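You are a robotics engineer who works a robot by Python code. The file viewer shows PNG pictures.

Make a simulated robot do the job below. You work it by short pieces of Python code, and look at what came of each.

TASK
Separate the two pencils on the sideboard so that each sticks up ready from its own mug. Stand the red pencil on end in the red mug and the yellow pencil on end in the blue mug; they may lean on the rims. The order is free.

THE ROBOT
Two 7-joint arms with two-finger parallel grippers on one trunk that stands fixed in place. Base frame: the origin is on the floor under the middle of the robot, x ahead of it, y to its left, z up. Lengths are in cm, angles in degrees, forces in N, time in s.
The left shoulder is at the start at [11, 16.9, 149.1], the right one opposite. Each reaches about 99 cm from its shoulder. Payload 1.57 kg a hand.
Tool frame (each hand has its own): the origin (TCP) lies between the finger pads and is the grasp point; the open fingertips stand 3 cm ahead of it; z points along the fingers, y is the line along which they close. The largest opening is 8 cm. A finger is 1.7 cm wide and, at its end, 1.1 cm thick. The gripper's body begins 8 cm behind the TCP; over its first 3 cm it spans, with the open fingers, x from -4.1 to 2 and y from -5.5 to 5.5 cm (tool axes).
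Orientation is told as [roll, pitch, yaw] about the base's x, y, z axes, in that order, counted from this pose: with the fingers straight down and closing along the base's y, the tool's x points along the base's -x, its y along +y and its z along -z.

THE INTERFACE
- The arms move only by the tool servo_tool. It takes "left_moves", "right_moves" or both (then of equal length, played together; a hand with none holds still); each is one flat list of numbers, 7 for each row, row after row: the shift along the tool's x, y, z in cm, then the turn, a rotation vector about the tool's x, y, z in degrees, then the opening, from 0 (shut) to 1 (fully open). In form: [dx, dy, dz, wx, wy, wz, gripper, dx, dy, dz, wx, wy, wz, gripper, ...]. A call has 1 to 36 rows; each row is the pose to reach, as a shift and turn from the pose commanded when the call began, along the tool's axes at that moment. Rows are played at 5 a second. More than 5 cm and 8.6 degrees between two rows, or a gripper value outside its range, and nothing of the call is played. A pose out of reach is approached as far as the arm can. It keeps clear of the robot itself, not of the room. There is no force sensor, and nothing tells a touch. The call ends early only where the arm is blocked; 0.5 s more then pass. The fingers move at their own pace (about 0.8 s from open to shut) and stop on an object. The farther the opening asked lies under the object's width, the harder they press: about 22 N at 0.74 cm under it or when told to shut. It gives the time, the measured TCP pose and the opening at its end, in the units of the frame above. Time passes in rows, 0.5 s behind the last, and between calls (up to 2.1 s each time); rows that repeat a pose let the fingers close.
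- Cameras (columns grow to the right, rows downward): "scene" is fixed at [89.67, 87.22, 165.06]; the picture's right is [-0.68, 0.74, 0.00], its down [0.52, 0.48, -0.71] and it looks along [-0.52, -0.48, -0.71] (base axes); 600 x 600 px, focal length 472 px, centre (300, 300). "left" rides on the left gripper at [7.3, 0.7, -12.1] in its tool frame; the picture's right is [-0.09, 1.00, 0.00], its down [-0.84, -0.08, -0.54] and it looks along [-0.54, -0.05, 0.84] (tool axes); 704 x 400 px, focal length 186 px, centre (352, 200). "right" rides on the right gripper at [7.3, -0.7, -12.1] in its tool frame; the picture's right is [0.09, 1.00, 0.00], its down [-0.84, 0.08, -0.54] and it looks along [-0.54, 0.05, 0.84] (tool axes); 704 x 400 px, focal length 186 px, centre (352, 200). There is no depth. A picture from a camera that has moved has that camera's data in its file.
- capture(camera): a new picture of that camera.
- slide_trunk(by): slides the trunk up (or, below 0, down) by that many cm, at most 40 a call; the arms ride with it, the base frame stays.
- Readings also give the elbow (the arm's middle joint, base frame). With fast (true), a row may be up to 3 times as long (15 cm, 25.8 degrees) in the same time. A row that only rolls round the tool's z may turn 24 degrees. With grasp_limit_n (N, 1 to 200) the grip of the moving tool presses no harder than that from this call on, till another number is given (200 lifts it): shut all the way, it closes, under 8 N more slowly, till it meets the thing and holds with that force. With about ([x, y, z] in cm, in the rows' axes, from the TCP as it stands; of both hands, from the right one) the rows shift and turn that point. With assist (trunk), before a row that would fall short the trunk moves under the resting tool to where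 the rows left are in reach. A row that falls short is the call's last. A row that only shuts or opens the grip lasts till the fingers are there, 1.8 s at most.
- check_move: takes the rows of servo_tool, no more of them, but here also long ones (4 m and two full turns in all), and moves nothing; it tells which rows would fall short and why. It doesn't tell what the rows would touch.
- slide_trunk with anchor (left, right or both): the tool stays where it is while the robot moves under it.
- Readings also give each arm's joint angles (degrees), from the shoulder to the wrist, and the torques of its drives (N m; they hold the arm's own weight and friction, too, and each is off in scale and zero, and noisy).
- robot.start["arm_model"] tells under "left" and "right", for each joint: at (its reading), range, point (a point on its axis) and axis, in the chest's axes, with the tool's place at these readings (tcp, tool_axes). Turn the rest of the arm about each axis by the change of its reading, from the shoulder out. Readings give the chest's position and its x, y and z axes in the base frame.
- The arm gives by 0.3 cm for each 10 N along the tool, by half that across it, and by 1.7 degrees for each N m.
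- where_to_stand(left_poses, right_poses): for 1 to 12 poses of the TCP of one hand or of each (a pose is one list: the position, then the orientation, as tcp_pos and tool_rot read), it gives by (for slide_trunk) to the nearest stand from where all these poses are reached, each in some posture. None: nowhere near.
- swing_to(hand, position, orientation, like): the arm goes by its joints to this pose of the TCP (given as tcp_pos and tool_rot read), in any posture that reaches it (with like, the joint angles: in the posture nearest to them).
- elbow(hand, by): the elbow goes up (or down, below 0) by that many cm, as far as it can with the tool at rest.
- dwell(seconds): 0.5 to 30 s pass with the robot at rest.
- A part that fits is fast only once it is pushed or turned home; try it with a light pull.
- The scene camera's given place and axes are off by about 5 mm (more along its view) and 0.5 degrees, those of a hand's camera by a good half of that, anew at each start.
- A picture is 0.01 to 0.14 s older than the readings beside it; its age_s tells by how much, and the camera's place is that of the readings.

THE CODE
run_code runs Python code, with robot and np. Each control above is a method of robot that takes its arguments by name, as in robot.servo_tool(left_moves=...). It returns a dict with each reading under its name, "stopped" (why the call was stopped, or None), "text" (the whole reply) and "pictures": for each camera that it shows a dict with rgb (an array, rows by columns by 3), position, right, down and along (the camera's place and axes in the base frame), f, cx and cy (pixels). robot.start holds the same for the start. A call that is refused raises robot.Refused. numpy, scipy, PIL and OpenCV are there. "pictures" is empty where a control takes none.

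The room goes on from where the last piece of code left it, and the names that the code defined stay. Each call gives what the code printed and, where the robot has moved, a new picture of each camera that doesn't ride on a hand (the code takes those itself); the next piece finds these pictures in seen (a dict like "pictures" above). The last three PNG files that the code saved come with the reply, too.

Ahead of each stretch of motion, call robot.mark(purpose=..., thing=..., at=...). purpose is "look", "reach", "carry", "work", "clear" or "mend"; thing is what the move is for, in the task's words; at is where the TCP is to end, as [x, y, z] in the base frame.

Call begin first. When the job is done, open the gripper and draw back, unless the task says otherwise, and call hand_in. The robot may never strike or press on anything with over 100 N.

Request:
begin()

```text
The code runs in /workdir/runs/start0.
time: 0.0
left_tcp_pos: [62.27, 35.62, 113.49]
left_tool_rot: [-0.1, 0.1, 0.1]
left_opening: 8.0
left_joint angles: [73.6, 33.8, -34.9, 2.9, 11.1, -35.0, -1.2]
left_joint torques: [-0.61, 9.2, 2.33, 3.41, -0.08, 0.03, -0.17]
left_elbow: [42.03, 35.06, 139.27]
right_tcp_pos: [65.89, 11.24, 120.73]
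right_tool_rot: [0.0, 0.1, 0.0]
right_opening: 8.0
right_joint angles: [-26.7, 35.8, -0.3, 0.7, 0.2, -36.7, 27.5]
right_joint torques: [-0.59, 16.75, 0.09, 3.2, 0.08, 0.02, 0.14]
right_elbow: [48.02, 2.19, 145.05]
trunk travel left (down, up): [-80.5, 8.5]
chest position: [0.32, 0.17, 140.51]
chest axes: [[1.0, -0.0002, -0.0032], [0.0002, 1.0, -0.0015], [0.0032, 0.0015, 1.0]]
at 0 s; pictures: scene
```

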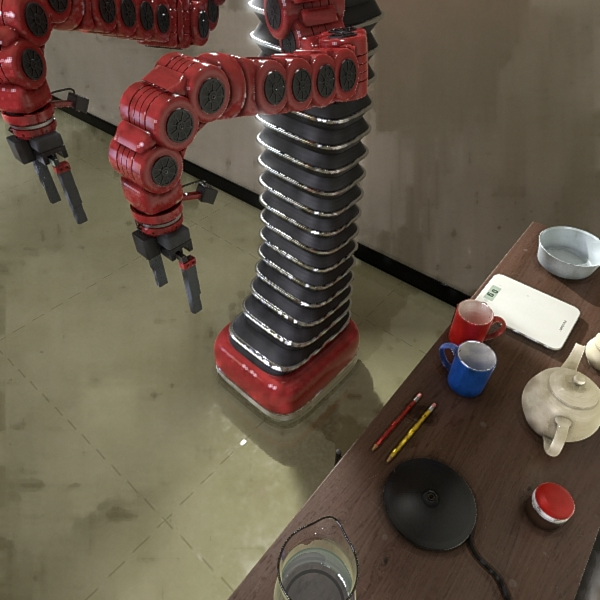

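```python
from PIL import Image
import json
print(robot.start.keys())
print({k:v for k,v in robot.start.items() if k not in('pictures','text')})
P={}
for c in ['scene','left','right']:
    r=robot.capture(camera=c)
    p=r['pictures'][c]; P[c]=p
    print(c,{k:v for k,v in p.items() if k!='rgb'})
Image.fromarray(P['scene']['rgb']).crop((330,270,550,490)).resize((1100,1100),Image.LANCZOS).save('s.png')
Image.fromarray(P['left']['rgb']).resize((1408,800),Image.LANCZOS).save('l.png')
Image.fromarray(P['right']['rgb']).resize((1408,800),Image.LANCZOS).save('r.png')
```

```text
dict_keys(['stopped', 'text', 'time', 'left_tcp_pos', 'left_tool_rot', 'left_opening', 'left_joint angles', 'left_joint torques', 'left_elbow', 'right_tcp_pos', 'right_tool_rot', 'right_opening', 'right_joint angles', 'right_joint torques', 'right_elbow', 'trunk travel left (down, up)', 'chest position', 'chest axes', 'pictures', 'arm_model'])
{'stopped': None, 'time': 0.0, 'left_tcp_pos': [62.27, 35.62, 113.49], 'left_tool_rot': [-0.1, 0.1, 0.1], 'left_opening': 8.0, 'left_joint angles': [73.6, 33.8, -34.9, 2.9, 11.1, -35.0, -1.2], 'left_joint torques': [-0.61, 9.2, 2.33, 3.41, -0.08, 0.03, -0.17], 'left_elbow': [42.03, 35.06, 139.27], 'right_tcp_pos': [65.89, 11.24, 120.73], 'right_tool_rot': [0.0, 0.1, 0.0], 'right_opening': 8.0, 'right_joint angles': [-26.7, 35.8, -0.3, 0.7, 0.2, -36.7, 27.5], 'right_joint torques': [-0.59, 16.75, 0.09, 3.2, 0.08, 0.02, 0.14], 'right_elbow': [48.02, 2.19, 145.05], 'trunk travel left (down, up)': [-80.5, 8.5], 'chest position': [0.32, 0.17, 140.51], 'chest axes': [[1.0, -0.0002, -0.0032], [0.0002, 1.0, -0.0015], [0.0032, 0.0015, 1.0]], 'arm_model': {'left': {'at': [73.59, 33.83, -34.9, 2.86, 11.15, -35.01, -1.22], 'range': [[-141.0, 141.0], [-24.0, 37.0], [-36.0, 36.0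], [-17.0, 37.0], [-164.0, 164.0], [-39.0, 39.0], [-172.0, 172.0]], 'point': [[10.52, 16.72, 8.62], [12.98, 24.93, -6.84], [19.03, 33.84, -4.72], [41.76, 34.88, -1.38], [47.31, 34.99, 0.14], [61.32, 35.3, -5.05], [61.35, 35.31, -11.05]], 'axis': [[-0.0032, -0.0015, 1.0], [2.8777, -0.8477, 0.0081], [-0.1188, -0.3846, 1.9591], [0.2884, -3.9181, -0.7518], [-0.9641, -0.0202, -0.2648], [0.064, -2.9993, -0.0047], [-0.0055, -0.0017, 1.0]], 'slides': [False, False, False, False, False, False, False], 'tcp': [61.44, 35.34, -26.55], 'tool_axes': [[-1.0, 0.0, -0.0055], [0.0, 1.0, 0.0017], [0.0055, 0.0017, -1.0]]}, 'right': {'at': [-26.74, 35.78, -0.32, 0.73, 0.23, -36.73, 27.45], 'range': [[-141.0, 141.0], [-24.0, 37.0], [-36.0, 36.0], [-17.0, 37.0], [-164.0, 164.0], [-39.0, 39.0], [-172.0, 172.0]], 'point': [[10.52, -17.15, 8.57], [18.45, -13.16, -6.4], [28.24, -8.19, -2.93], [47.61, 1.86, 4.43], [52.4, 4.35, 6.45], [64.92, 10.85, 2.15], [64.94, 10.86, -3.85]], 'axis': [[0.0032, 0.0015, -1.0], [1.3498, -2.6792, 0.0005], [0.5384, 0.2709, -1.907], [1.8381, -3.5526, 0.0143], [0.8315, 0.4316, 0.3497], [1.3824, -2.6625, -0.0007], [0.0044, 0.0026, -1.0]], 'slides': [False, False, False, False, False, False, False], 'tcp': [65.01, 10.9, -19.35], 'tool_axes': [[-1.0, 0.0003, -0.0044], [0.0003, 1.0, 0.0026], [0.0044, 0.0026, -1.0]]}}}
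scene {'position': array([ 89.67,  87.22, 165.06]), 'right': array([-0.6779,  0.7352,  0.    ]), 'down': array([ 0.5199,  0.4794, -0.707 ]), 'along': array([-0.5198, -0.4793, -0.7072]), 'f': 472.0, 'cx': 300.0, 'cy': 300.0, 'age_s': 0.031}
left {'position': array([ 54.78,  36.18, 125.73]), 'right': array([ 9.330e-02,  9.956e-01, -4.000e-04]), 'down': array([ 0.8365, -0.0781,  0.5423]), 'along': array([ 0.5399, -0.0509, -0.8402]), 'f': 186.5, 'cx': 352.0, 'cy': 200.0, 'age_s': 0.042}
right {'position': array([ 58.4 ,  10.65, 132.9 ]), 'right': array([-9.280e-02,  9.957e-01, -2.000e-04]), 'down': array([0.838 , 0.0782, 0.5402]), 'along': array([ 0.5379,  0.05  , -0.8415]), 'f': 186.5, 'cx': 352.0, 'cy': 200.0, 'age_s': 0.023}
at 0 s; pictures: s.png, l.png, r.png
```

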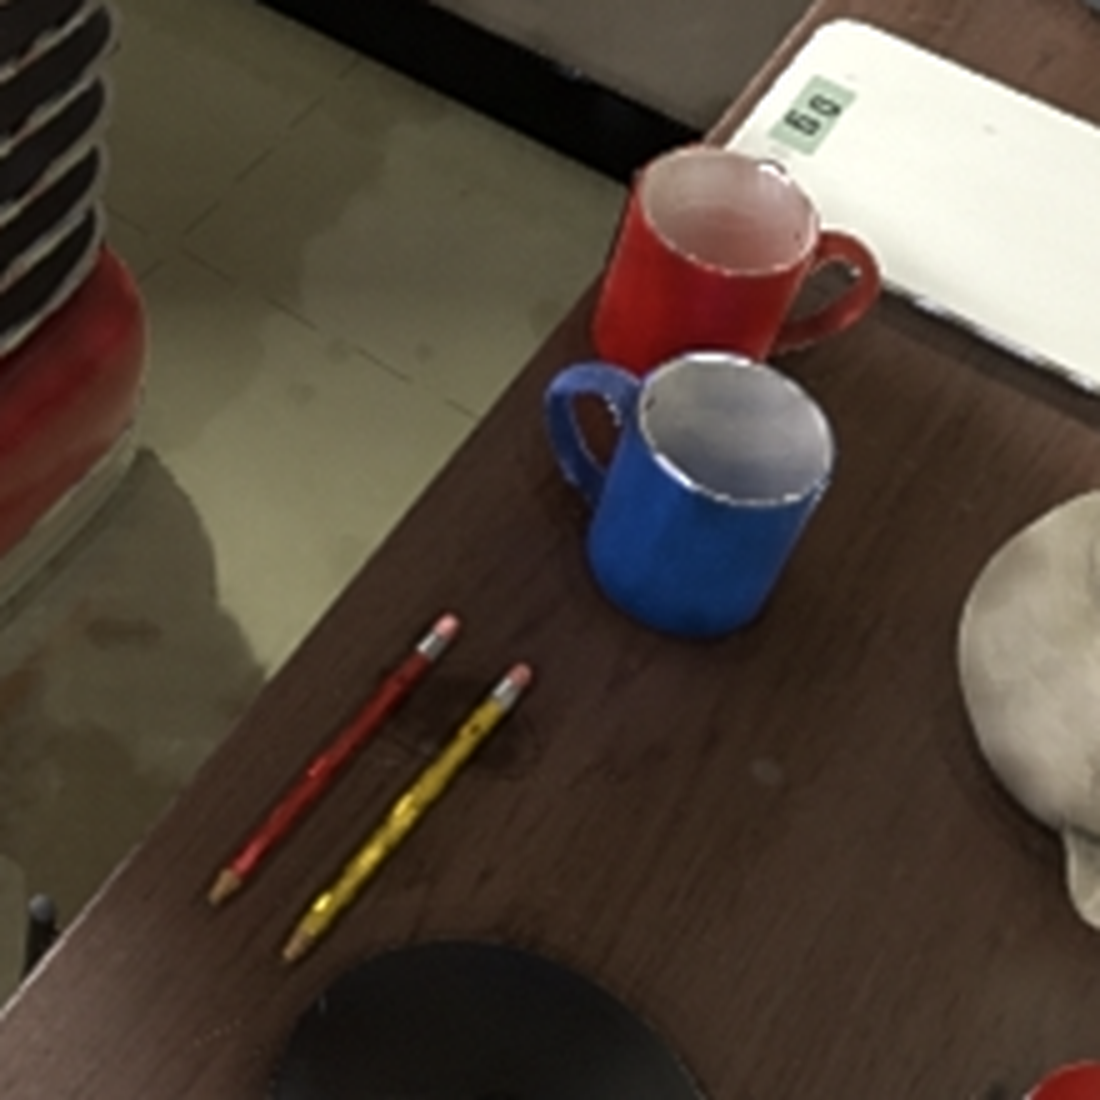

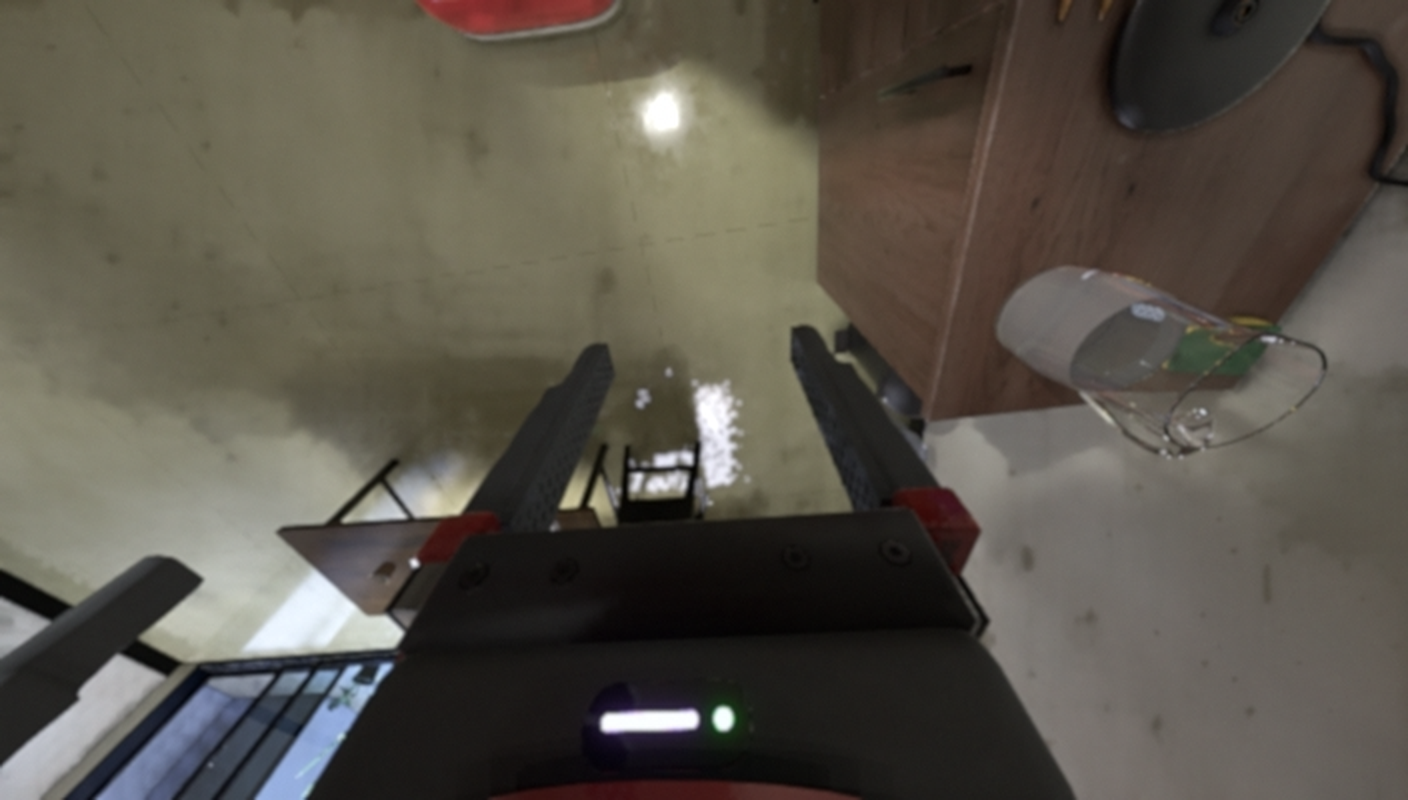

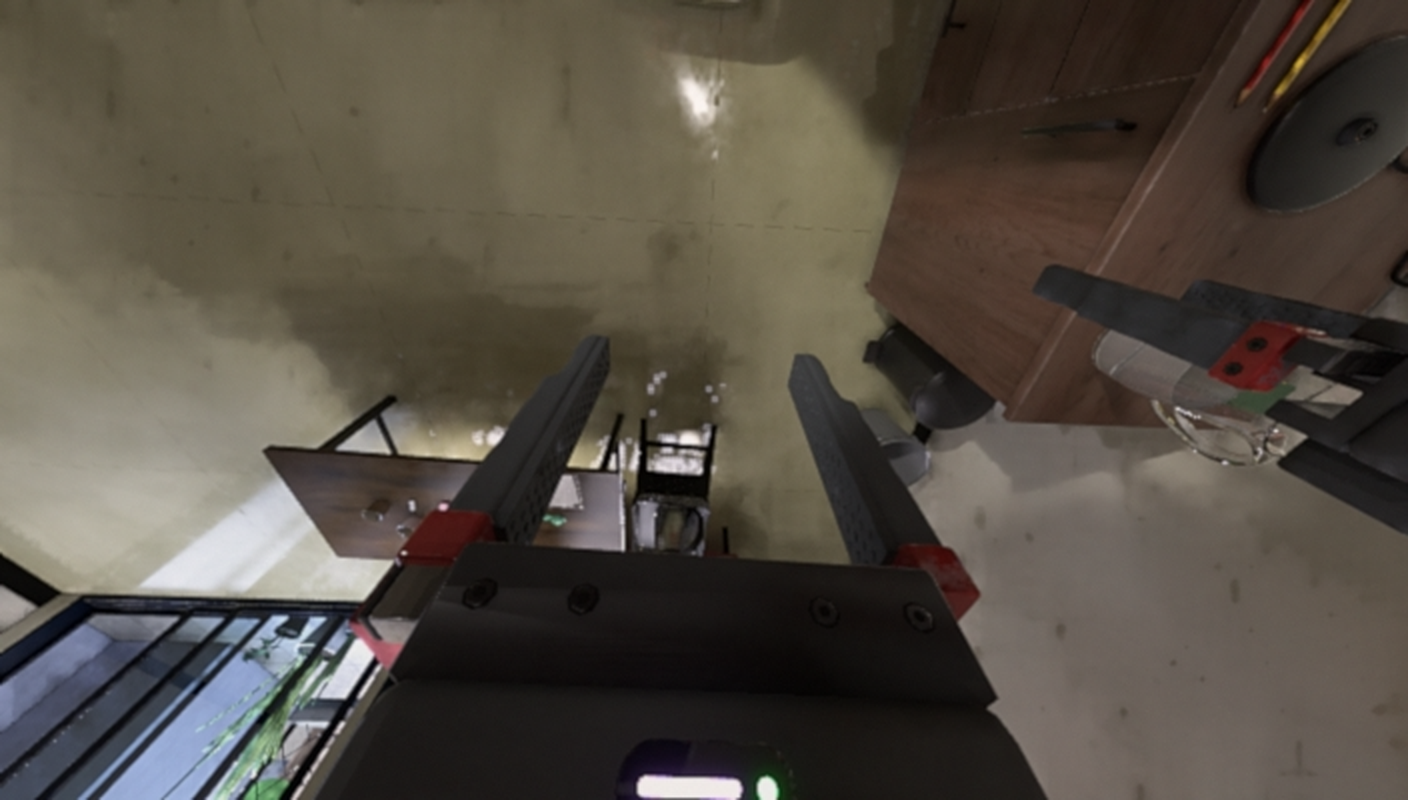

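```python
def ray(p,u,v):
    d=np.array(p['along'])+(u-p['cx'])/p['f']*np.array(p['right'])+(v-p['cy'])/p['f']*np.array(p['down'])
    return np.array(p['position'],float),d/np.linalg.norm(d)
def tri(obs):
    A=np.zeros((3,3));b=np.zeros(3);rs=[]
    for p,u,v in obs:
        o,d=ray(p,u,v);M=np.eye(3)-np.outer(d,d);A+=M;b+=M@o;rs.append((o,M))
    x=np.linalg.solve(A,b)
    return x.round(2),[round(float(np.linalg.norm(M@(x-o))),2) for o,M in rs]
def onz(p,u,v,z):
    o,d=ray(p,u,v);return o+d*(z-o[2])/d[2]
def proj(p,X):
    d=np.array(X)-p['position'];z=d@p['along']
    return np.array([p['cx']+p['f']*(d@p['right'])/z,p['cy']+p['f']*(d@p['down'])/z])
S=P['scene'];L=P['left'];R_=P['right']
print(tri([(S,372.6,450.6),(L,531,11.5),(R_,618.5,53)]))
print(tri([(S,387.4,462),(L,551,11),(R_,632.5,55.5)]))
print(tri([(S,430,497),(L,622,4),(R_,683,64)]))
for z in (84,86,88,90):
    print(z,[onz(S,*q,z).round(1) for q in [(372.6,450.6),(420.4,393.4),(387.4,462),(434.8,403.4)]])
Image.fromarray(P['scene']['rgb']).resize((1200,1200),Image.LANCZOS).save('s.png')
```

```text
(array([48.05, 68.01, 81.04]), [0.31, 0.27, 0.26])
(array([48.19, 71.41, 81.1 ]), [0.19, 0.2, 0.24])
(array([48.98, 81.  , 83.02]), [0.57, 0.43, 0.42])
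84 [array([49.9, 68.7, 84. ]), array([33.2, 68.4, 84. ]), array([49.8, 72. , 84. ]), array([33.3, 71.8, 84. ])]
86 [array([50.8, 69.1, 86. ]), array([34.6, 68.8, 86. ]), array([50.8, 72.4, 86. ]), array([34.7, 72.2, 86. ])]
88 [array([51.8, 69.6, 88. ]), array([36. , 69.3, 88. ]), array([51.8, 72.7, 88. ]), array([36.1, 72.5, 88. ])]
90 [array([52.8, 70.1, 90. ]), array([37.4, 69.8, 90. ]), array([52.8, 73.1, 90. ]), array([37.5, 72.9, 90. ])]
at 0 s; pictures: s.png
```

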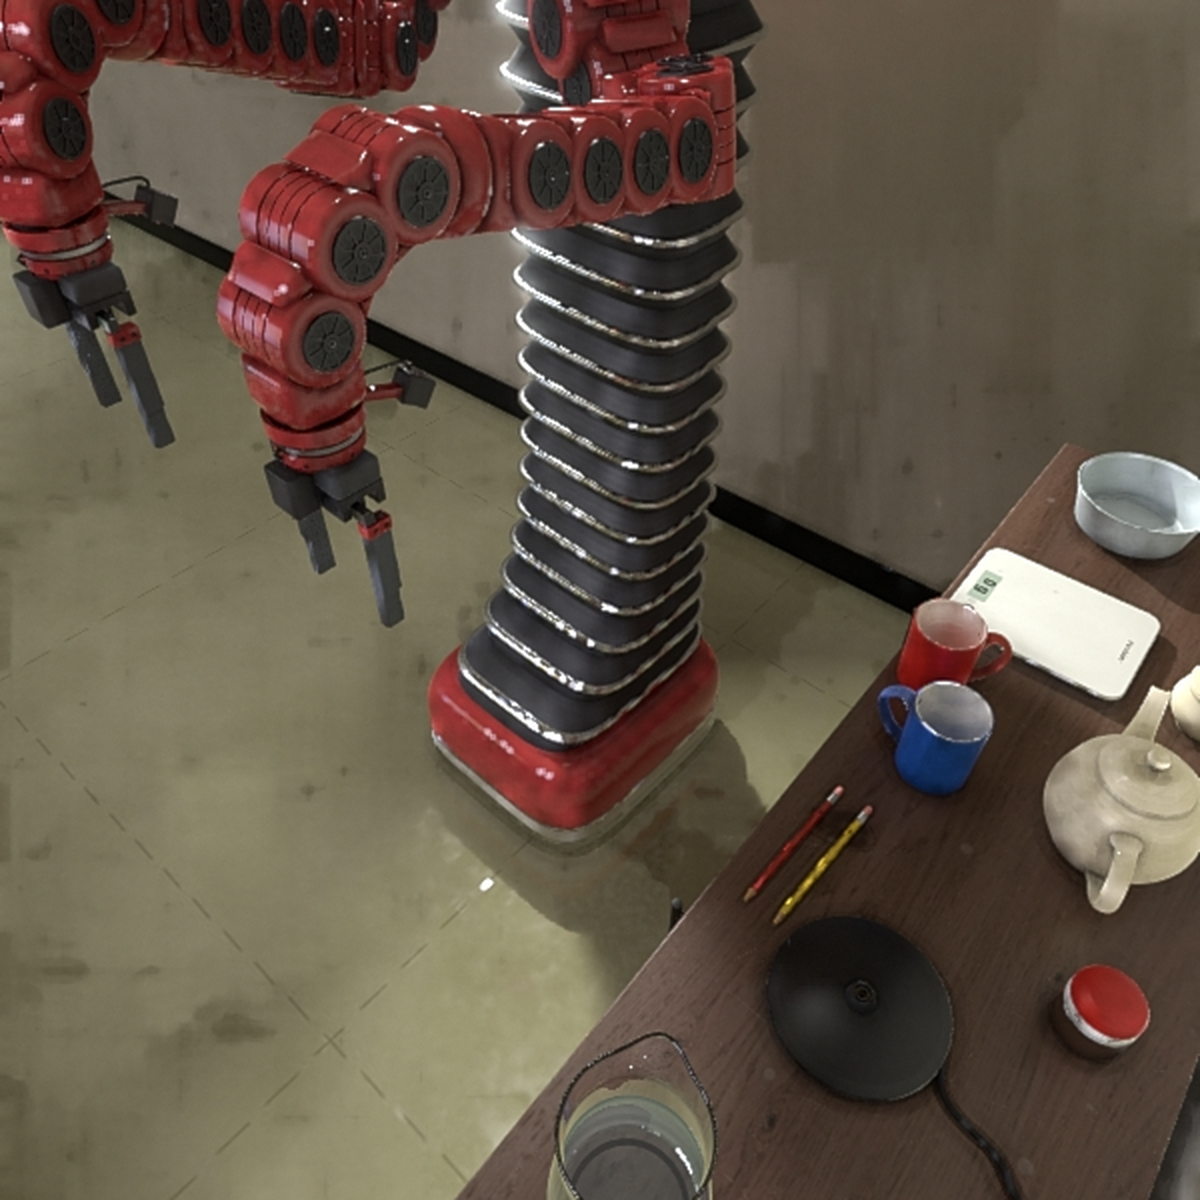

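```python
from scipy.optimize import least_squares
import cv2
def c2(u,v): return (330+u/5,270+v/5)
z0=80.7
print([onz(S,*q,81.05).round(1) for q in [(372.6,450.6),(420.4,393.4),(387.4,462),(434.8,403.4)]])
def circ(c,r,z,n=200):
    t=np.linspace(0,2*np.pi,n);return np.c_[c[0]+r*np.cos(t),c[1]+r*np.sin(t),np.full(n,z)]
def projs(p,X):
    d=np.array(X)-p['position'];z=d@p['along']
    return np.c_[p['cx']+p['f']*(d@p['right'])/z,p['cy']+p['f']*(d@p['down'])/z]
def fit(rim,bot,x0):
    def f(x):
        a=projs(S,circ(x[:2],x[2],x[3],2000));b=projs(S,circ(x[:2],x[2]-0.1,z0+0.2,2000))
        return [np.linalg.norm(a-np.array(c2(*q)),axis=1).min() for q in rim]+[np.linalg.norm(b-np.array(c2(*q)),axis=1).min() for q in bot]
    r=least_squares(f,x0,diff_step=1e-3);return r.x.round(2),np.round(r.fun,1)
print(fit([(638,400),(660,365),(710,352),(770,365),(820,410),(835,460),(815,495),(765,505),(700,492),(655,450)],[(588,560),(610,605),(660,632),(710,637),(750,620)],[22,75,4,90]))
print(fit([(636,190),(660,155),(700,145),(760,160),(805,195),(820,235),(800,265),(750,274),(690,262),(650,230)],[(594,335),(612,362)],[12,69,4,90]))
for nm,q,z in [('teapot lid',(579,380),95),('jug',(318,560),100),('jugspout',(331,518),100),('bluehandle',(443,350),88),('redhandle',(503,323),88),('edge',(340,460),z0),('edge',(533,222),z0),('kettlebase',(385,490),82),('kb',(410,459),82),('teapotside',(522,400),87)]:
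    print(nm,onz(S,*q,z).round(1))
print(robot.start['text'])
```

```text
[array([48.4, 68. , 81. ]), array([31.2, 67.7, 81.1]), array([48.4, 71.4, 81. ]), array([31.2, 71.2, 81. ])]
(array([22.26, 73.3 ,  3.86, 90.37]), array([0.2, 0.2, 0.1, 0.2, 0.5, 0.1, 0.9, 0. , 0.3, 0.7, 0. , 0.6, 0.1,
       0.4, 0.4]))
(array([10.57, 66.96,  3.95, 89.45]), array([0.2, 0.2, 0.3, 0.3, 0.4, 0.3, 0.4, 0.4, 0. , 0.3, 0.4, 0.1]))
teapot lid [19.2 90.3 95. ]
jug [ 74.3  76.1 100. ]
jugspout [ 69.3  74.  100. ]
bluehandle [23.6 66.9 88. ]
redhandle [ 8.  72.7 88. ]
edge [53.9 64.5 80.7]
edge [-44.7  59.3  80.7]
kettlebase [53.4 74.3 82. ]
kb [45.5 74.4 82. ]
teapotside [23.3 84.3 87. ]
time: 0.0
left_tcp_pos: [62.27, 35.62, 113.49]
left_tool_rot: [-0.1, 0.1, 0.1]
left_opening: 8.0
left_joint angles: [73.6, 33.8, -34.9, 2.9, 11.1, -35.0, -1.2]
left_joint torques: [-0.61, 9.2, 2.33, 3.41, -0.08, 0.03, -0.17]
left_elbow: [42.03, 35.06, 139.27]
right_tcp_pos: [65.89, 11.24, 120.73]
right_tool_rot: [0.0, 0.1, 0.0]
right_opening: 8.0
right_joint angles: [-26.7, 35.8, -0.3, 0.7, 0.2, -36.7, 27.5]
right_joint torques: [-0.59, 16.75, 0.09, 3.2, 0.08, 0.02, 0.14]
right_elbow: [48.02, 2.19, 145.05]
trunk travel left (down, up): [-80.5, 8.5]
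chest position: [0.32, 0.17, 140.51]
chest axes: [[1.0, -0.0002, -0.0032], [0.0002, 1.0, -0.0015], [0.0032, 0.0015, 1.0]]
at 0 s; pictures: none, as the robot has not moved
```

```python
from scipy.spatial.transform import Rotation as Rot, Slerp
R0=np.diag([-1.,1,-1])
def RM(rpy): return Rot.from_euler('xyz',rpy,degrees=True).as_matrix()@R0
def RPY(M): return Rot.from_matrix(M@R0).as_euler('xyz',degrees=True)
cur={'p':np.array(robot.start['left_tcp_pos']),'R':RM(robot.start['left_tool_rot']),'g':1.0}
def rows(ws,base=None):
    b=base or cur;out=[]
    for p,M,g in ws:
        out+=list(b['R'].T@(np.array(p)-b['p']))+list(Rot.from_matrix(b['R'].T@M).as_rotvec(degrees=True))+[g]
    return [float(x) for x in out]
poses=[[43.5,68,95,0,0,0],[43.5,68,83.6,0,0,0],[10.6,67.6,106,0,-75,90],[10.6,67.6,94,0,-75,90],[43.5,71.4,83.6,0,0,0],[22.3,73.9,106,0,-75,80],[22.3,73.9,94,0,-75,80]]
print(robot.where_to_stand(left_poses=poses)['text'])
ws=[(q[:3],RM(q[3:]),0.3) for q in [poses[0],poses[1],poses[0],[30,62,106,0,-40,45],poses[2],poses[3]]]
print(robot.check_move(left_moves=rows(ws))['text'])
```

```text
by: None
left hand would fall short: row 1, 2, 3 (row 1: the arm can't take that pose from this posture; short by 0.8 cm and 0.0 degrees; another posture of the arm reaches the last pose; with assist the robot looks for a place from which the rows are in reach)
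at 0 s; pictures: scene
```

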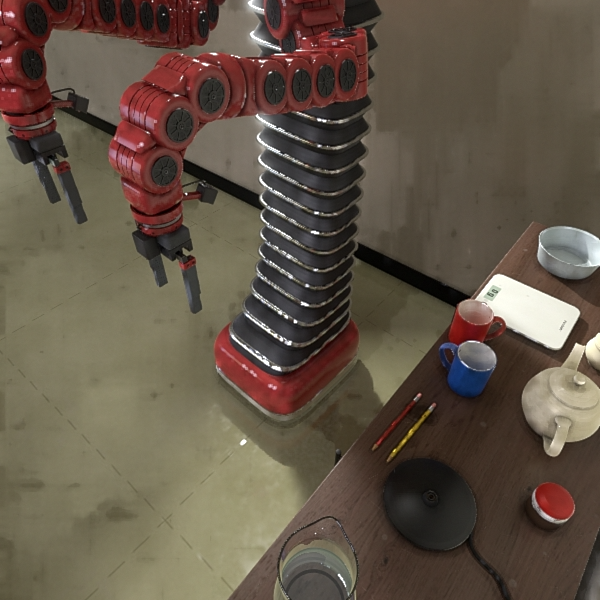

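```python
for q in poses:
    print(q,robot.where_to_stand(left_poses=[q])['text'])
for pit in (-45,-55,-65,-75):
  for yaw in (45,70,90,120):
    print(pit,yaw,[robot.where_to_stand(left_poses=[[x,y,z,0,pit,yaw]])['text'] for x,y in((10.6,67.6),(22.3,73.9)) for z in (94,106)])
```

```text
[43.5, 68, 95, 0, 0, 0] by: -20.0
[43.5, 68, 83.6, 0, 0, 0] by: -30.0
[10.6, 67.6, 106, 0, -75, 90] by: 0.0
[10.6, 67.6, 94, 0, -75, 90] by: 0.0
[43.5, 71.4, 83.6, 0, 0, 0] by: None
[22.3, 73.9, 106, 0, -75, 80] by: 0.0
[22.3, 73.9, 94, 0, -75, 80] by: 0.0
-45 45 ['by: 0.0', 'by: 0.0', 'by: 0.0', 'by: 0.0']
-45 70 ['by: 0.0', 'by: 0.0', 'by: 0.0', 'by: 0.0']
-45 90 ['by: 0.0', 'by: 0.0', 'by: 0.0', 'by: 0.0']
-45 120 ['by: 0.0', 'by: 0.0', 'by: 0.0', 'by: 0.0']
-55 45 ['by: 0.0', 'by: 0.0', 'by: 0.0', 'by: 0.0']
-55 70 ['by: 0.0', 'by: 0.0', 'by: 0.0', 'by: 0.0']
-55 90 ['by: 0.0', 'by: 0.0', 'by: 0.0', 'by: 0.0']
-55 120 ['by: 0.0', 'by: 0.0', 'by: -10.0', 'by: 0.0']
-65 45 ['by: 0.0', 'by: 0.0', 'by: -10.0', 'by: 0.0']
-65 70 ['by: 0.0', 'by: 0.0', 'by: 0.0', 'by: 0.0']
-65 90 ['by: 0.0', 'by: 0.0', 'by: 0.0', 'by: 0.0']
-65 120 ['by: 0.0', 'by: 0.0', 'by: -10.0', 'by: 0.0']
-75 45 ['by: -10.0', 'by: 0.0', 'by: -10.0', 'by: 0.0']
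-75 70 ['by: 0.0', 'by: 0.0', 'by: -10.0', 'by: 0.0']
-75 90 ['by: 0.0', 'by: 0.0', 'by: -10.0', 'by: 0.0']
-75 120 ['by: 0.0', 'by: 0.0', 'by: -10.0', 'by: 0.0']
at 0 s; pictures: scene
```

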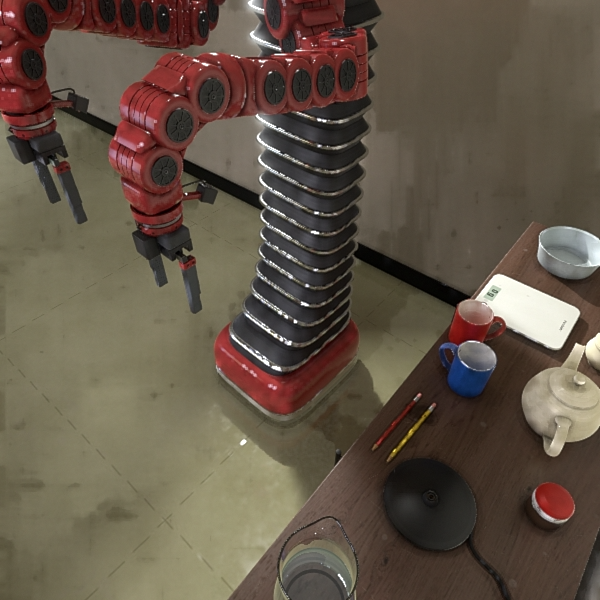

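```python
def path(dz,pit=-15,yawm=-40,pm=60):
    W=[[35,67.8,92,0,pit,1],[35,67.8,83.6,0,pit,1],[35,67.8,95,0,pit,1],[24,65,106,0,25,-20],[10.4,67.2,107,0,pm,yawm],[10.4,67.2,95,0,pm,yawm],[17,62,103,0,pm,yawm],
       [35,71.3,92,0,pit,1],[35,71.3,83.6,0,pit,1],[35,71.3,95,0,pit,1],[28,70,106,0,25,-20],[22,73.5,107,0,pm,yawm],[22,73.5,95,0,pm,yawm],[29,66,104,0,pm,yawm]]
    return [(np.array(q[:3])+[0,0,dz],RM(q[3:]),0.3) for q in W]
for dz in (10,15,20,25,30):
    ws=path(dz)
    for a,b in((0,7),(7,14)):
        try: print(dz,a,robot.check_move(left_moves=rows(ws[a:b]))['text'])
        except Exception as e: print(dz,e)
```

```text
10 0 left hand would fall short: row 1, 2, 3, 4, 5, 6, 7 (row 1: joint 3, 6 at its end (1 is at the shoulder); short by 40.9 cm and 14.0 degrees; another posture of the arm reaches the last pose; with assist the robot looks for a place from which the rows are in reach)
10 7 left hand would fall short: row 1, 2, 3, 4, 5, 6, 7 (row 1: joint 3, 6 at its end (1 is at the shoulder); short by 43.3 cm and 15.0 degrees; another posture of the arm reaches the last pose; with assist the robot looks for a place from which the rows are in reach)
15 0 left hand would fall short: row 1, 2, 3, 4, 5, 6, 7 (row 1: joint 3, 6 at its end (1 is at the shoulder); short by 39.9 cm and 14.0 degrees; another posture of the arm reaches the last pose; with assist the robot looks for a place from which the rows are in reach)
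15 7 left hand would fall short: row 1, 2, 3, 4, 5, 6, 7 (row 1: joint 3, 6 at its end (1 is at the shoulder); short by 42.4 cm and 15.0 degrees; another posture of the arm reaches the last pose; with assist the robot looks for a place from which the rows are in reach)
20 0 left hand would fall short: row 1, 2, 3, 4, 5, 6, 7 (row 1: joint 3, 6 at its end (1 is at the shoulder); short by 39.5 cm and 14.0 degrees; another posture of the arm reaches the last pose; with assist the robot looks for a place from which the rows are in reach)
20 7 left hand would fall short: row 1, 2, 3, 4, 5, 6, 7 (row 1: joint 3, 6 at its end (1 is at the shoulder); short by 42.0 cm and 14.0 degrees; another posture of the arm reaches the last pose; with assist the robot looks for a place from which the rows are in reach)
25 0 left hand would fall short: row 1, 2, 3, 4, 5, 6, 7 (row 1: joint 3, 6 at its end (1 is at the shoulder); short by 39.7 cm and 14.0 degrees; another posture of the arm reaches the last pose; with assist the robot looks for a place from which the rows are in reach)
25 7 left hand would fall short: row 1, 2, 3, 4, 5, 6, 7 (row 1: joint 3, 6 at its end (1 is at the shoulder); short by 41.9 cm and 15.0 degrees; another posture of the arm reaches the last pose; with assist the robot looks for a place from which the rows are in reach)
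30 0 left hand would fall short: row 1, 2, 3, 4, 5, 6, 7 (row 1: joint 3, 6 at its end (1 is at the shoulder); short by 40.2 cm and 14.0 degrees; another posture of the arm reaches the last pose; with assist the robot looks for a place from which the rows are in reach)
30 7 left hand would fall short: row 1, 2, 3, 4, 5, 6, 7 (row 1: joint 3, 6 at its end (1 is at the shoulder); short by 42.4 cm and 15.0 degrees; another posture of the arm reaches the last pose; with assist the robot looks for a place from which the rows are in reach)
at 0 s; pictures: scene
```

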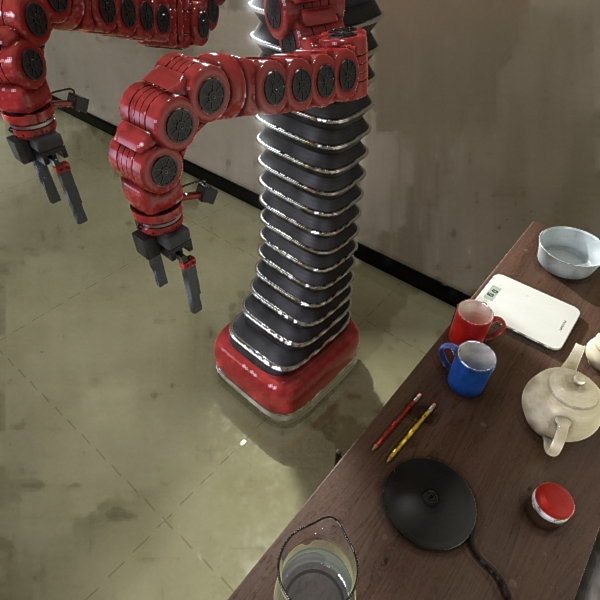

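```python
AM=robot.start['arm_model']['left']
q0=np.array(AM['at']);rng=np.array(AM['range']);PT=np.array(AM['point']);AX=np.array(AM['axis'])
C0=np.array(robot.start['chest position']);CA=np.array(robot.start['chest axes']).T
def fk(q,dz=0,full=False):
    Rr=np.eye(3);t=np.zeros(3);pts=[]
    for i in range(7):
        pts.append(Rr@PT[i]+t)
        Ri=Rot.from_rotvec(AX[i]*np.radians(q[i]-q0[i])).as_matrix()
        t=t+Rr@(PT[i]-Ri@PT[i]);Rr=Rr@Ri
    p=Rr@np.array(AM['tcp'])+t;M=Rr@np.array(AM['tool_axes']).T
    c=C0+[0,0,dz]
    if full: return CA@p+c,CA@M,np.array([CA@x+c for x in pts])
    return CA@p+c,CA@M
print(fk(q0,full=True))
def ik(p,M,qi,dz=0,w=0.01,qref=None):
    qref=qi if qref is None else qref
    sc=np.linalg.norm(AX,axis=1)
    def f(q):
        a,B=fk(q,dz);return np.r_[a-p,Rot.from_matrix(B@M.T).as_rotvec(degrees=True)*0.4,w*(q-qref)*sc*0.1]
    r=least_squares(f,np.clip(qi,rng[:,0]+.01,rng[:,1]-.01),bounds=(rng[:,0],rng[:,1]));return r.x,np.linalg.norm(r.fun[:6])
rs=np.random.default_rng(0)
for dz in (-10,-20,-30):
  for q in ([35,67.8,83.6,0,-15,1],[10.4,67.2,95,0,60,-40],[22,73.5,107,0,60,-40],[10.6,67.6,94,0,-75,90]):
    print(dz,q)
    sol=[]
    for k in range(8):
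        x,e=ik(np.array(q[:3]),RM(q[3:]),rs.uniform(rng[:,0],rng[:,1]),dz,qref=rng.mean(1))
        if e<0.3 and all(np.abs(x-s).max()>10 for s in sol): sol.append(x)
    for s in sol: print('   ',s.round(0),fk(s,dz,True)[2][3].round(0))
```

```text
(array([ 61.682108,  35.457887, 113.710382]), array([[-1.00001760e+00,  2.05440000e-04,  2.30034000e-03],
       [ 1.91750000e-04,  1.00000255e+00,  1.98900000e-04],
       [-2.30000000e-03,  2.00000000e-04, -1.00002015e+00]]), array([[ 10.870928,  16.900826, 149.071256],
       [ 13.283098,  25.087144, 133.591069],
       [ 19.341664,  33.999114, 135.678344],
       [ 42.08256 ,  35.039578, 138.944048],
       [ 47.637446,  35.150748, 140.446123],
       [ 61.6309  ,  35.450161, 135.210826],
       [ 61.641702,  35.451155, 129.210715]]))
-10 [35, 67.8, 83.6, 0, -15, 1]
    [ 49.  19.  20.   9.  35. -32. -78.] [ 24.  49. 110.]
    [104.  15. -20.   2. 164.  19. 114.] [ 21.  50. 105.]
    [  48.   21.   13.   -4. -143.   16.   84.] [ 30.  49. 110.]
-10 [10.4, 67.2, 95, 0, 60, -40]
    [ 13.  21.  33.  -4. -43. -15. -84.] [ 33.  40. 116.]
    [-111.  -24.    7.   -3.  115.  -28.  -87.] [ 21.  37. 112.]
    [115.   1. -27.  21.  86.  13.  49.] [26. 36. 99.]
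-10 [22, 73.5, 107, 0, 60, -40]
    [ 20.  27.  35.  -5. 118.  14.  93.] [ 29.  43. 122.]
    [ 91.  17. -16.  15. 105.  28.  57.] [ 26.  50. 106.]
    [ 21.  28.  25.   0. -55. -24. -98.] [ 37.  42. 123.]
-10 [10.6, 67.6, 94, 0, -75, 90]
    [ 75.  -0.  20.  33.  -3. -21.  43.] [ 3. 29. 95.]
    [ 58.  -4.  36.  18. 158.   4. -78.] [ -1.  32. 106.]
    [-110.  -12.  -11.  -11.  -26.    2. -135.] [ 3. 29. 96.]
    [ -7. -23.  36.  20.  -7. -23. 160.] [  6.  36. 116.]
-20 [35, 67.8, 83.6, 0, -15, 1]
    [105.  16. -24.   6. 164.  26. 116.] [23. 50. 98.]
    [ 38.  24.  28.   7.  32. -35. -82.] [ 26.  48. 108.]
    [119.  17. -36.  12. -27. -37. -66.] [ 22.  49. 104.]
    [  39.   22.   21.   -1. -146.   22.   90.] [ 30.  48. 103.]
-20 [10.4, 67.2, 95, 0, 60, -40]
    [115.   2. -36.  23.  78.  14.  34.] [29. 38. 96.]
    [  62.   14.    2.   30.  -65.  -39. -159.] [27. 44. 89.]
    [-100.  -24.    2.   -4.  -59.   22.   78.] [ 13.  39. 102.]
-20 [22, 73.5, 107, 0, 60, -40]
    [ 83.  22. -10.  16. 116.  32.  45.] [ 26.  54. 102.]
    [  20.   33.   25.    1.  -63.  -26. -110.] [ 37.  42. 119.]
-20 [10.6, 67.6, 94, 0, -75, 90]
    [-23.  -5.  36.  -9.  -9.   7. 119.] [23. 32. 96.]
-30 [35, 67.8, 83.6, 0, -15, 1]
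    [ 43.  35.  23.  -2.   5. -31. -87.] [ 27.  50. 112.]
    [112.  37. -27.  -4.  30. -26. -62.] [ 19.  53. 114.]
    [ 104.   37.  -30.  -16. -127.   12.   93.] [ 26.  50. 113.]
    [  39.   25.   22.    1. -154.   27.   95.] [30. 49. 98.]
-30 [10.4, 67.2, 95, 0, 60, -40]
    [113.  10. -36.  24.  84.  22.  21.] [27. 44. 89.]
-30 [22, 73.5, 107, 0, 60, -40]
    [  25.   37.   20.    2.  -70.  -29. -120.] [ 37.  42. 115.]
    [ 26.  34.  31.   1. 121.  21.  59.] [ 29.  45. 109.]
-30 [10.6, 67.6, 94, 0, -75, 90]
    [117.   6. -36.  27. 155.  20. 129.] [26. 43. 88.]
    [-100.  -19.   -3.  -16.   -4.   15. -172.] [ 8. 36. 83.]
at 0 s; pictures: none, as the robot has not moved
```

```python
def chk(W,dz=0,g=0.3):
    ws=[(np.array(q[:3],float)+[0,0,dz],RM(q[3:]),g) for q in W]
    try: return robot.check_move(left_moves=rows(ws))['text']
    except Exception as e: return 'REF '+str(e)
for W in ([[50,57,113.5,0,0,0],[35,68,113.5,0,0,0]],
          [[50,57,113.5,0,-7,0],[35,68,113.5,0,-15,0]],
          [[52,58,112,0,-7,0],[35,68,110,0,-15,0]],
          [[52,58,110,0,-7,0],[35,68,105,0,-15,0]],
          [[52,58,110,0,0,0],[35,68,105,0,0,0]],
          [[35,68,105,0,0,0]],[[35,68,113,0,0,0]],[[35,68,100,0,0,0]],[[35,68,95,0,0,0]],
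          [[35,68,105,0,-5,0]],[[35,68,105,0,-10,0]],[[35,68,95,0,-15,0]],[[35,68,92,0,-15,0]],
          ):
    print(W,chk(W))
```

```text
[[50, 57, 113.5, 0, 0, 0], [35, 68, 113.5, 0, 0, 0]] every row is in reach
[[50, 57, 113.5, 0, -7, 0], [35, 68, 113.5, 0, -15, 0]] left hand would fall short: row 1, 2 (row 1: joint 3, 6 at its end (1 is at the shoulder); short by 19.2 cm and 5.0 degrees; another posture of the arm reaches the last pose; with assist the robot looks for a place from which the rows are in reach)
[[52, 58, 112, 0, -7, 0], [35, 68, 110, 0, -15, 0]] every row is in reach
[[52, 58, 110, 0, -7, 0], [35, 68, 105, 0, -15, 0]] every row is in reach
[[52, 58, 110, 0, 0, 0], [35, 68, 105, 0, 0, 0]] every row is in reach
[[35, 68, 105, 0, 0, 0]] left hand would fall short: row 1 (row 1: joint 3, 6 at its end (1 is at the shoulder); short by 39.4 cm and 0.0 degrees; another posture of the arm reaches the last pose; with assist the robot looks for a place from which the rows are in reach)
[[35, 68, 113, 0, 0, 0]] left hand would fall short: row 1 (row 1: joint 3, 6 at its end (1 is at the shoulder); short by 38.5 cm and 0.0 degrees; another posture of the arm reaches the last pose; with assist the robot looks for a place from which the rows are in reach)
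[[35, 68, 100, 0, 0, 0]] left hand would fall short: row 1 (row 1: joint 3, 6 at its end (1 is at the shoulder); short by 40.5 cm and 0.0 degrees; another posture of the arm reaches the last pose; with assist the robot looks for a place from which the rows are in reach)
[[35, 68, 95, 0, 0, 0]] left hand would fall short: row 1 (row 1: joint 3, 6 at its end (1 is at the shoulder); short by 42.2 cm and 0.0 degrees; another posture of the arm reaches the last pose; with assist the robot looks for a place from which the rows are in reach)
[[35, 68, 105, 0, -5, 0]] left hand would fall short: row 1 (row 1: joint 3, 6 at its end (1 is at the shoulder); short by 39.8 cm and 5.0 degrees; another posture of the arm reaches the last pose; with assist the robot looks for a place from which the rows are in reach)
[[35, 68, 105, 0, -10, 0]] left hand would fall short: row 1 (row 1: joint 3, 6 at its end (1 is at the shoulder); short by 40.3 cm and 10.0 degrees; another posture of the arm reaches the last pose; with assist the robot looks for a place from which the rows are in reach)
[[35, 68, 95, 0, -15, 0]] left hand would fall short: row 1 (row 1: joint 3, 6 at its end (1 is at the shoulder); short by 43.4 cm and 15.0 degrees; another posture of the arm reaches the last pose; with assist the robot looks for a place from which the rows are in reach)
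[[35, 68, 92, 0, -15, 0]] left hand would fall short: row 1 (row 1: joint 3, 6 at its end (1 is at the shoulder); short by 44.6 cm and 15.0 degrees; another posture of the arm reaches the last pose; with assist the robot looks for a place from which the rows are in reach)
at 0 s; pictures: scene
```

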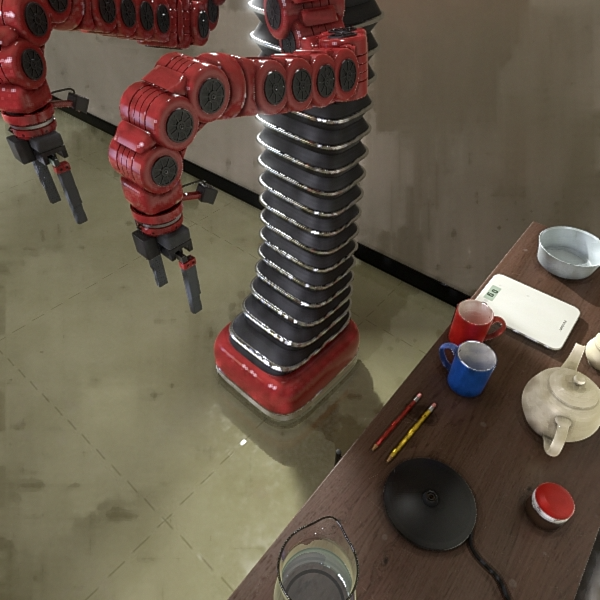

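```python
def job(dz,pit,yawm,pm):
    W=[[53,58,111-dz,0,pit/2,0],[35,67.8,92,0,pit,1],[35,67.8,83.6,0,pit,1],[35,67.8,95,0,pit,1],[24,68,106,0,25,yawm/2],[10.4,67.2,107,0,pm,yawm],[10.4,67.2,95,0,pm,yawm],[15,63,103,0,pm,yawm],[26,69,102,0,25,yawm/2],
       [35,71.3,92,0,pit,1],[35,71.3,83.6,0,pit,1],[35,71.3,95,0,pit,1],[28,72,106,0,25,yawm/2],[22,73.5,107,0,pm,yawm],[22,73.5,95,0,pm,yawm],[28,68,104,0,pm,yawm]]
    return W
for dz in (5,10,15,20,25):
  for pit,pm in ((-15,60),):
    for yawm in (-20,-40,-60):
        print(dz,pit,yawm,chk(job(dz,pit,yawm,pm),dz)[:190])
```

```text
5 -15 -20 left hand would fall short: row 6, 7, 8, 9, 15 (row 6: joint 2, 3 at its end (1 is at the shoulder); short by 12.6 cm and 33.0 degrees; another posture of the arm reaches the last pose; with
5 -15 -40 left hand would fall short: row 5, 6, 7, 8, 9, 14, 16 (row 5: joint 2, 3 at its end (1 is at the shoulder); short by 4.4 cm and 12.0 degrees; another posture of the arm reaches the last pose
5 -15 -60 left hand would fall short: row 5, 6, 14, 15, 16 (row 5: joint 3, 6 at its end (1 is at the shoulder); short by 5.3 cm and 16.0 degrees; another posture of the arm reaches the last pose; wit
10 -15 -20 left hand would fall short: row 6, 7, 8, 9 (row 6: joint 2, 3, 6 at its end (1 is at the shoulder); short by 12.7 cm and 34.0 degrees; another posture of the arm reaches the last pose; with 
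10 -15 -40 left hand would fall short: row 5, 6, 7, 8, 9, 14, 15, 16 (row 5: joint 3, 6 at its end (1 is at the shoulder); short by 5.9 cm and 17.0 degrees; another posture of the arm reaches the last 
10 -15 -60 left hand would fall short: row 5, 6, 7, 8, 9 (row 5: joint 3, 6 at its end (1 is at the shoulder); short by 8.2 cm and 26.0 degrees; another posture of the arm reaches the last pose; with a
15 -15 -20 left hand would fall short: row 5, 6, 7, 8, 9 (row 5: joint 2, 6 at its end (1 is at the shoulder); short by 2.0 cm and 5.0 degrees; another posture of the arm reaches the last pose; with as
15 -15 -40 left hand would fall short: row 5, 6, 7, 8, 9, 14, 15, 16 (row 5: joint 2, 3, 6 at its end (1 is at the shoulder); short by 1.8 cm and 5.0 degrees; another posture of the arm reaches the las
15 -15 -60 left hand would fall short: row 5, 6, 7, 8, 9, 14, 15, 16 (row 5: joint 3, 6 at its end (1 is at the shoulder); short by 7.2 cm and 24.0 degrees; another posture of the arm reaches the last 
20 -15 -20 left hand would fall short: row 5, 6, 7, 8, 9, 13, 14, 16 (row 5: joint 2, 6 at its end (1 is at the shoulder); short by 6.3 cm and 16.0 degrees; another posture of the arm reaches the last 
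20 -15 -40 left hand would fall short: row 5, 6, 7, 8, 9, 13, 14, 15, 16 (row 5: joint 2, 6 at its end (1 is at the shoulder); short by 5.9 cm and 17.0 degrees; another posture of the arm reaches the l
20 -15 -60 left hand would fall short: row 5, 6, 7, 8, 9, 13, 14, 15, 16 (row 5: joint 2, 3, 6 at its end (1 is at the shoulder); short by 5.4 cm and 17.0 degrees; another posture of the arm reaches th
25 -15 -20 left hand would fall short: row 5, 6, 7, 8, 9, 10, 13, 14, 15, 16 (row 5: joint 2, 6 at its end (1 is at the shoulder); short by 9.8 cm and 26.0 degrees; another posture of the arm reaches t
25 -15 -40 left hand would fall short: row 5, 6, 7, 8, 9, 10, 13, 14, 15, 16 (row 5: joint 2, 6 at its end (1 is at the shoulder); short by 9.6 cm and 27.0 degrees; another posture of the arm reaches t
25 -15 -60 left hand would fall short: row 5, 6, 7, 8, 9, 10, 13, 14, 15, 16 (row 5: joint 2, 6 at its end (1 is at the shoulder); short by 9.5 cm and 30.0 degrees; another posture of the arm reaches t
at 0 s; pictures: scene
```

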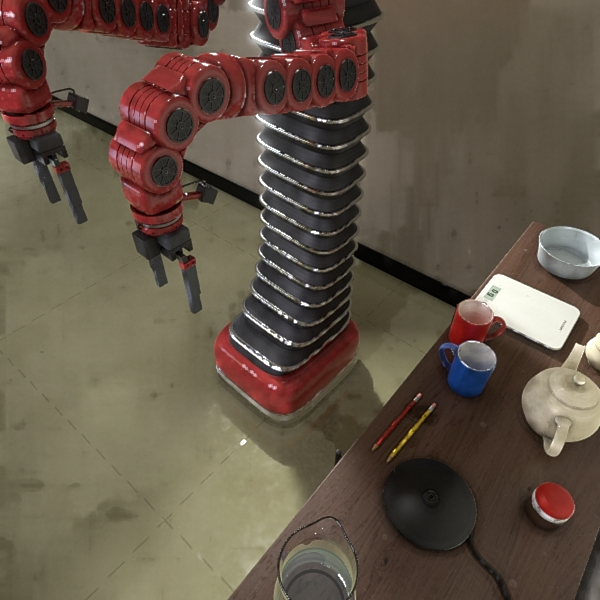

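```python
import re
def short(t): return t.replace('left hand would fall short: ','').replace(' (1 is at the shoulder)','')[:110]
for dz in (0,4,8):
  for pit,pm in ((-15,60),(-25,50)):
    for yawm in (15,0,-15,-30):
        print(dz,pit,yawm,short(chk(job(dz,pit,yawm,pm),dz)))
```

```text
0 -15 15 row 7, 8, 11, 12, 13, 14, 15, 16 (row 7: joint 6 at its end; short by 12.1 cm and 0.0 degrees; no clear postur
0 -15 0 row 11, 12, 14, 15, 16 (row 11: the arm can't take that pose from this posture; short by 4.2 cm and 0.0 degree
0 -15 -15 row 6, 11, 12, 14, 15, 16 (row 6: joint 2, 3 at its end; short by 3.8 cm and 9.0 degrees; the last pose is in 
0 -15 -30 row 11, 12 (row 11: the arm can't take that pose from this posture; short by 4.2 cm and 0.0 degrees; another p
0 -25 15 row 1, 7, 11, 13, 14, 15, 16 (row 1: joint 3, 6 at its end; short by 15.2 cm and 8.0 degrees; no clear posture
0 -25 0 row 1, 11, 14, 15, 16 (row 1: joint 3, 6 at its end; short by 15.2 cm and 8.0 degrees; no clear posture reache
0 -25 -15 row 1, 6, 7, 8, 9, 11, 15, 16 (row 1: joint 3, 6 at its end; short by 15.2 cm and 8.0 degrees; another posture
0 -25 -30 row 1, 11 (row 1: joint 3, 6 at its end; short by 15.2 cm and 8.0 degrees; another posture of the arm reaches 
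4 -15 15 row 7, 8, 11, 13, 14, 15, 16 (row 7: joint 6 at its end; short by 8.2 cm and 0.0 degrees; no clear posture rea
4 -15 0 row 11, 14, 15, 16 (row 11: the arm can't take that pose from this posture; short by 0.7 cm and 0.0 degrees; n
4 -15 -15 row 6, 7, 8, 9, 11, 15, 16 (row 6: joint 2, 3 at its end; short by 10.1 cm and 26.0 degrees; another posture o
4 -15 -30 row 5, 6, 7, 8, 9, 11 (row 5: joint 2, 3 at its end; short by 1.2 cm and 3.0 degrees; another posture of the a
4 -25 15 row 1, 7, 13, 14, 15, 16 (row 1: joint 3, 6 at its end; short by 15.2 cm and 8.0 degrees; no clear posture rea
4 -25 0 row 1, 14, 15, 16 (row 1: joint 3, 6 at its end; short by 15.2 cm and 8.0 degrees; no clear posture reaches th
4 -25 -15 row 1, 6, 7, 8, 9, 15 (row 1: joint 3, 6 at its end; short by 15.2 cm and 8.0 degrees; another posture of the 
4 -25 -30 row 1, 5, 6, 7, 8, 9 (row 1: joint 3, 6 at its end; short by 15.2 cm and 8.0 degrees; another posture of the a
8 -15 15 row 7, 13, 14, 15, 16 (row 7: joint 6 at its end; short by 4.2 cm and 0.0 degrees; no clear posture reaches th
8 -15 0 row 14, 15, 16 (row 14: the arm can't take that pose from this posture; short by 5.7 cm and 32.0 degrees; no c
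8 -15 -15 row 6, 7, 8, 9, 15, 16 (row 6: joint 2, 3 at its end; short by 11.0 cm and 28.0 degrees; another posture of th
8 -15 -30 row 5, 6, 7, 8, 9 (row 5: joint 2, 3 at its end; short by 2.1 cm and 6.0 degrees; another posture of the arm r
8 -25 15 row 1, 13, 14, 15, 16 (row 1: joint 3, 6 at its end; short by 15.2 cm and 8.0 degrees; no clear posture reache
8 -25 0 row 1, 8, 14, 15, 16 (row 1: joint 3, 6 at its end; short by 15.2 cm and 8.0 degrees; no clear posture reaches
8 -25 -15 row 1, 6, 7, 8, 9 (row 1: joint 3, 6 at its end; short by 15.2 cm and 8.0 degrees; another posture of the arm 
8 -25 -30 row 1, 5, 6, 7, 8, 9 (row 1: joint 3, 6 at its end; short by 15.2 cm and 8.0 degrees; another posture of the a
at 0 s; pictures: scene
```

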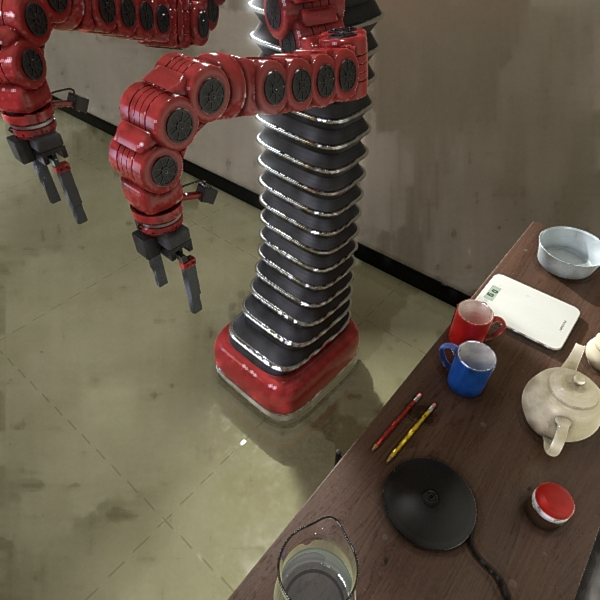

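```python
for pit in (-8,-12,-15,-20):
    print(pit,[(dz,'ok' if 'every' in chk([[55,57,111-dz,0,-3,0],[35.3,71.3,95,0,pit,1],[35.3,71.3,83.5,0,pit,1]],dz) else '-') for dz in (0,2,4,6,8,10,14,18,22)])
def half(dz,pit,yawm,pm,py,mug,mid):
    mid=[(35+mug[0])/2,(py+mug[1])/2+mid[0],mid[1],0,(pit+pm)/2,yawm*mid[2]]
    b=-RM([0,pm,yawm])[:,2]*8
    return [[55,57,111-dz,0,-3,0],[35,py,92,0,pit,1],[35,py,87,0,pit,1],[35,py,93,0,pit,1],mid,[*mug,106,0,pm,yawm],[*mug,94.5,0,pm,yawm],[mug[0]+b[0],mug[1]+b[1],94.5+b[2],0,pm,yawm]]
for dz in (-4,0,3,6):
  for yawm in (-20,-30,-45,-60,-75,-90):
    out=[]
    for py,mug in((67.8,(10.4,67.2)),(71.3,(22,73.5))):
      o=[]
      for mid in ((0,102,.5),(3,102,.5),(3,102,.25),(0,100,.8)):
        t=chk(half(dz,-15,yawm,60,py,mug,mid),dz)
        o.append('ok' if 'every' in t else re.search(r'row ([\d, ]+)',t).group(1).replace(', ','').strip())
      out.append(o)
    print(dz,yawm,out)
```

```text
-8 [(0, '-'), (2, '-'), (4, '-'), (6, 'ok'), (8, 'ok'), (10, 'ok'), (14, 'ok'), (18, 'ok'), (22, 'ok')]
-12 [(0, '-'), (2, '-'), (4, '-'), (6, 'ok'), (8, 'ok'), (10, 'ok'), (14, 'ok'), (18, 'ok'), (22, 'ok')]
-15 [(0, '-'), (2, '-'), (4, 'ok'), (6, 'ok'), (8, 'ok'), (10, 'ok'), (14, 'ok'), (18, 'ok'), (22, 'ok')]
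-20 [(0, '-'), (2, '-'), (4, 'ok'), (6, 'ok'), (8, 'ok'), (10, 'ok'), (14, 'ok'), (18, 'ok'), (22, 'ok')]
-4 -20 [['ok', 'ok', 'ok', 'ok'], ['34678', '345678', '345678', '34678']]
-4 -30 [['ok', '6', '6', 'ok'], ['3478', '345678', '345678', '3478']]
-4 -45 [['ok', '678', '678', 'ok'], ['34', '345', '3456', '34']]
-4 -60 [['ok', '678', '678', 'ok'], ['34678', '34678', '345678', '34678']]
-4 -75 [['ok', '678', '678', 'ok'], ['34', '34', '345678', '34678']]
-4 -90 [['ok', '678', '678', '5678'], ['34678', '34', '345', '34678']]
0 -20 [['6', '6', '6', '6'], ['378', '35678', '35678', '378']]
0 -30 [['67', '67', '67', '67'], ['3', '35', '356', '3']]
0 -45 [['5678', '678', '678', '5678'], ['3', '3', '35', '3']]
0 -60 [['5678', '678', '678', '5678'], ['3', '3', '35', '3']]
0 -75 [['5678', '5678', '678', '5678'], ['3', '3', '35', '3']]
0 -90 [['5678', '5678', '678', '5678'], ['3', '3', '3', '3']]
3 -20 [['67', '67', '67', '67'], ['78', '5678', '5678', '78']]
3 -30 [['5678', '678', '678', '5678'], ['ok', '5', '56', 'ok']]
3 -45 [['5678', '678', '678', '5678'], ['6', '6', '5', '6']]
3 -60 [['5678', '5678', '678', '5678'], ['678', '678', '5', '678']]
3 -75 [['5678', '5678', '678', '5678'], ['678', '678', '678', '5678']]
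3 -90 [['5678', '5678', '678', '5678'], ['678', '678', '678', '5678']]
6 -20 [['567', '67', '67', '567'], ['78', '5678', '5678', '78']]
6 -30 [['5678', '678', '678', '5678'], ['ok', 'ok', '56', 'ok']]
6 -45 [['5678', '678', '678', '5678'], ['67', '67', '5', '67']]
6 -60 [['5678', '5678', '678', '5678'], ['678', '678', 'ok', '678']]
6 -75 [['5678', '5678', '678', '5678'], ['678', '678', '678', '5678']]
6 -90 [['5678', '5678', '678', '5678'], ['678', '678', '678', '5678']]
at 0 s; pictures: scene
```

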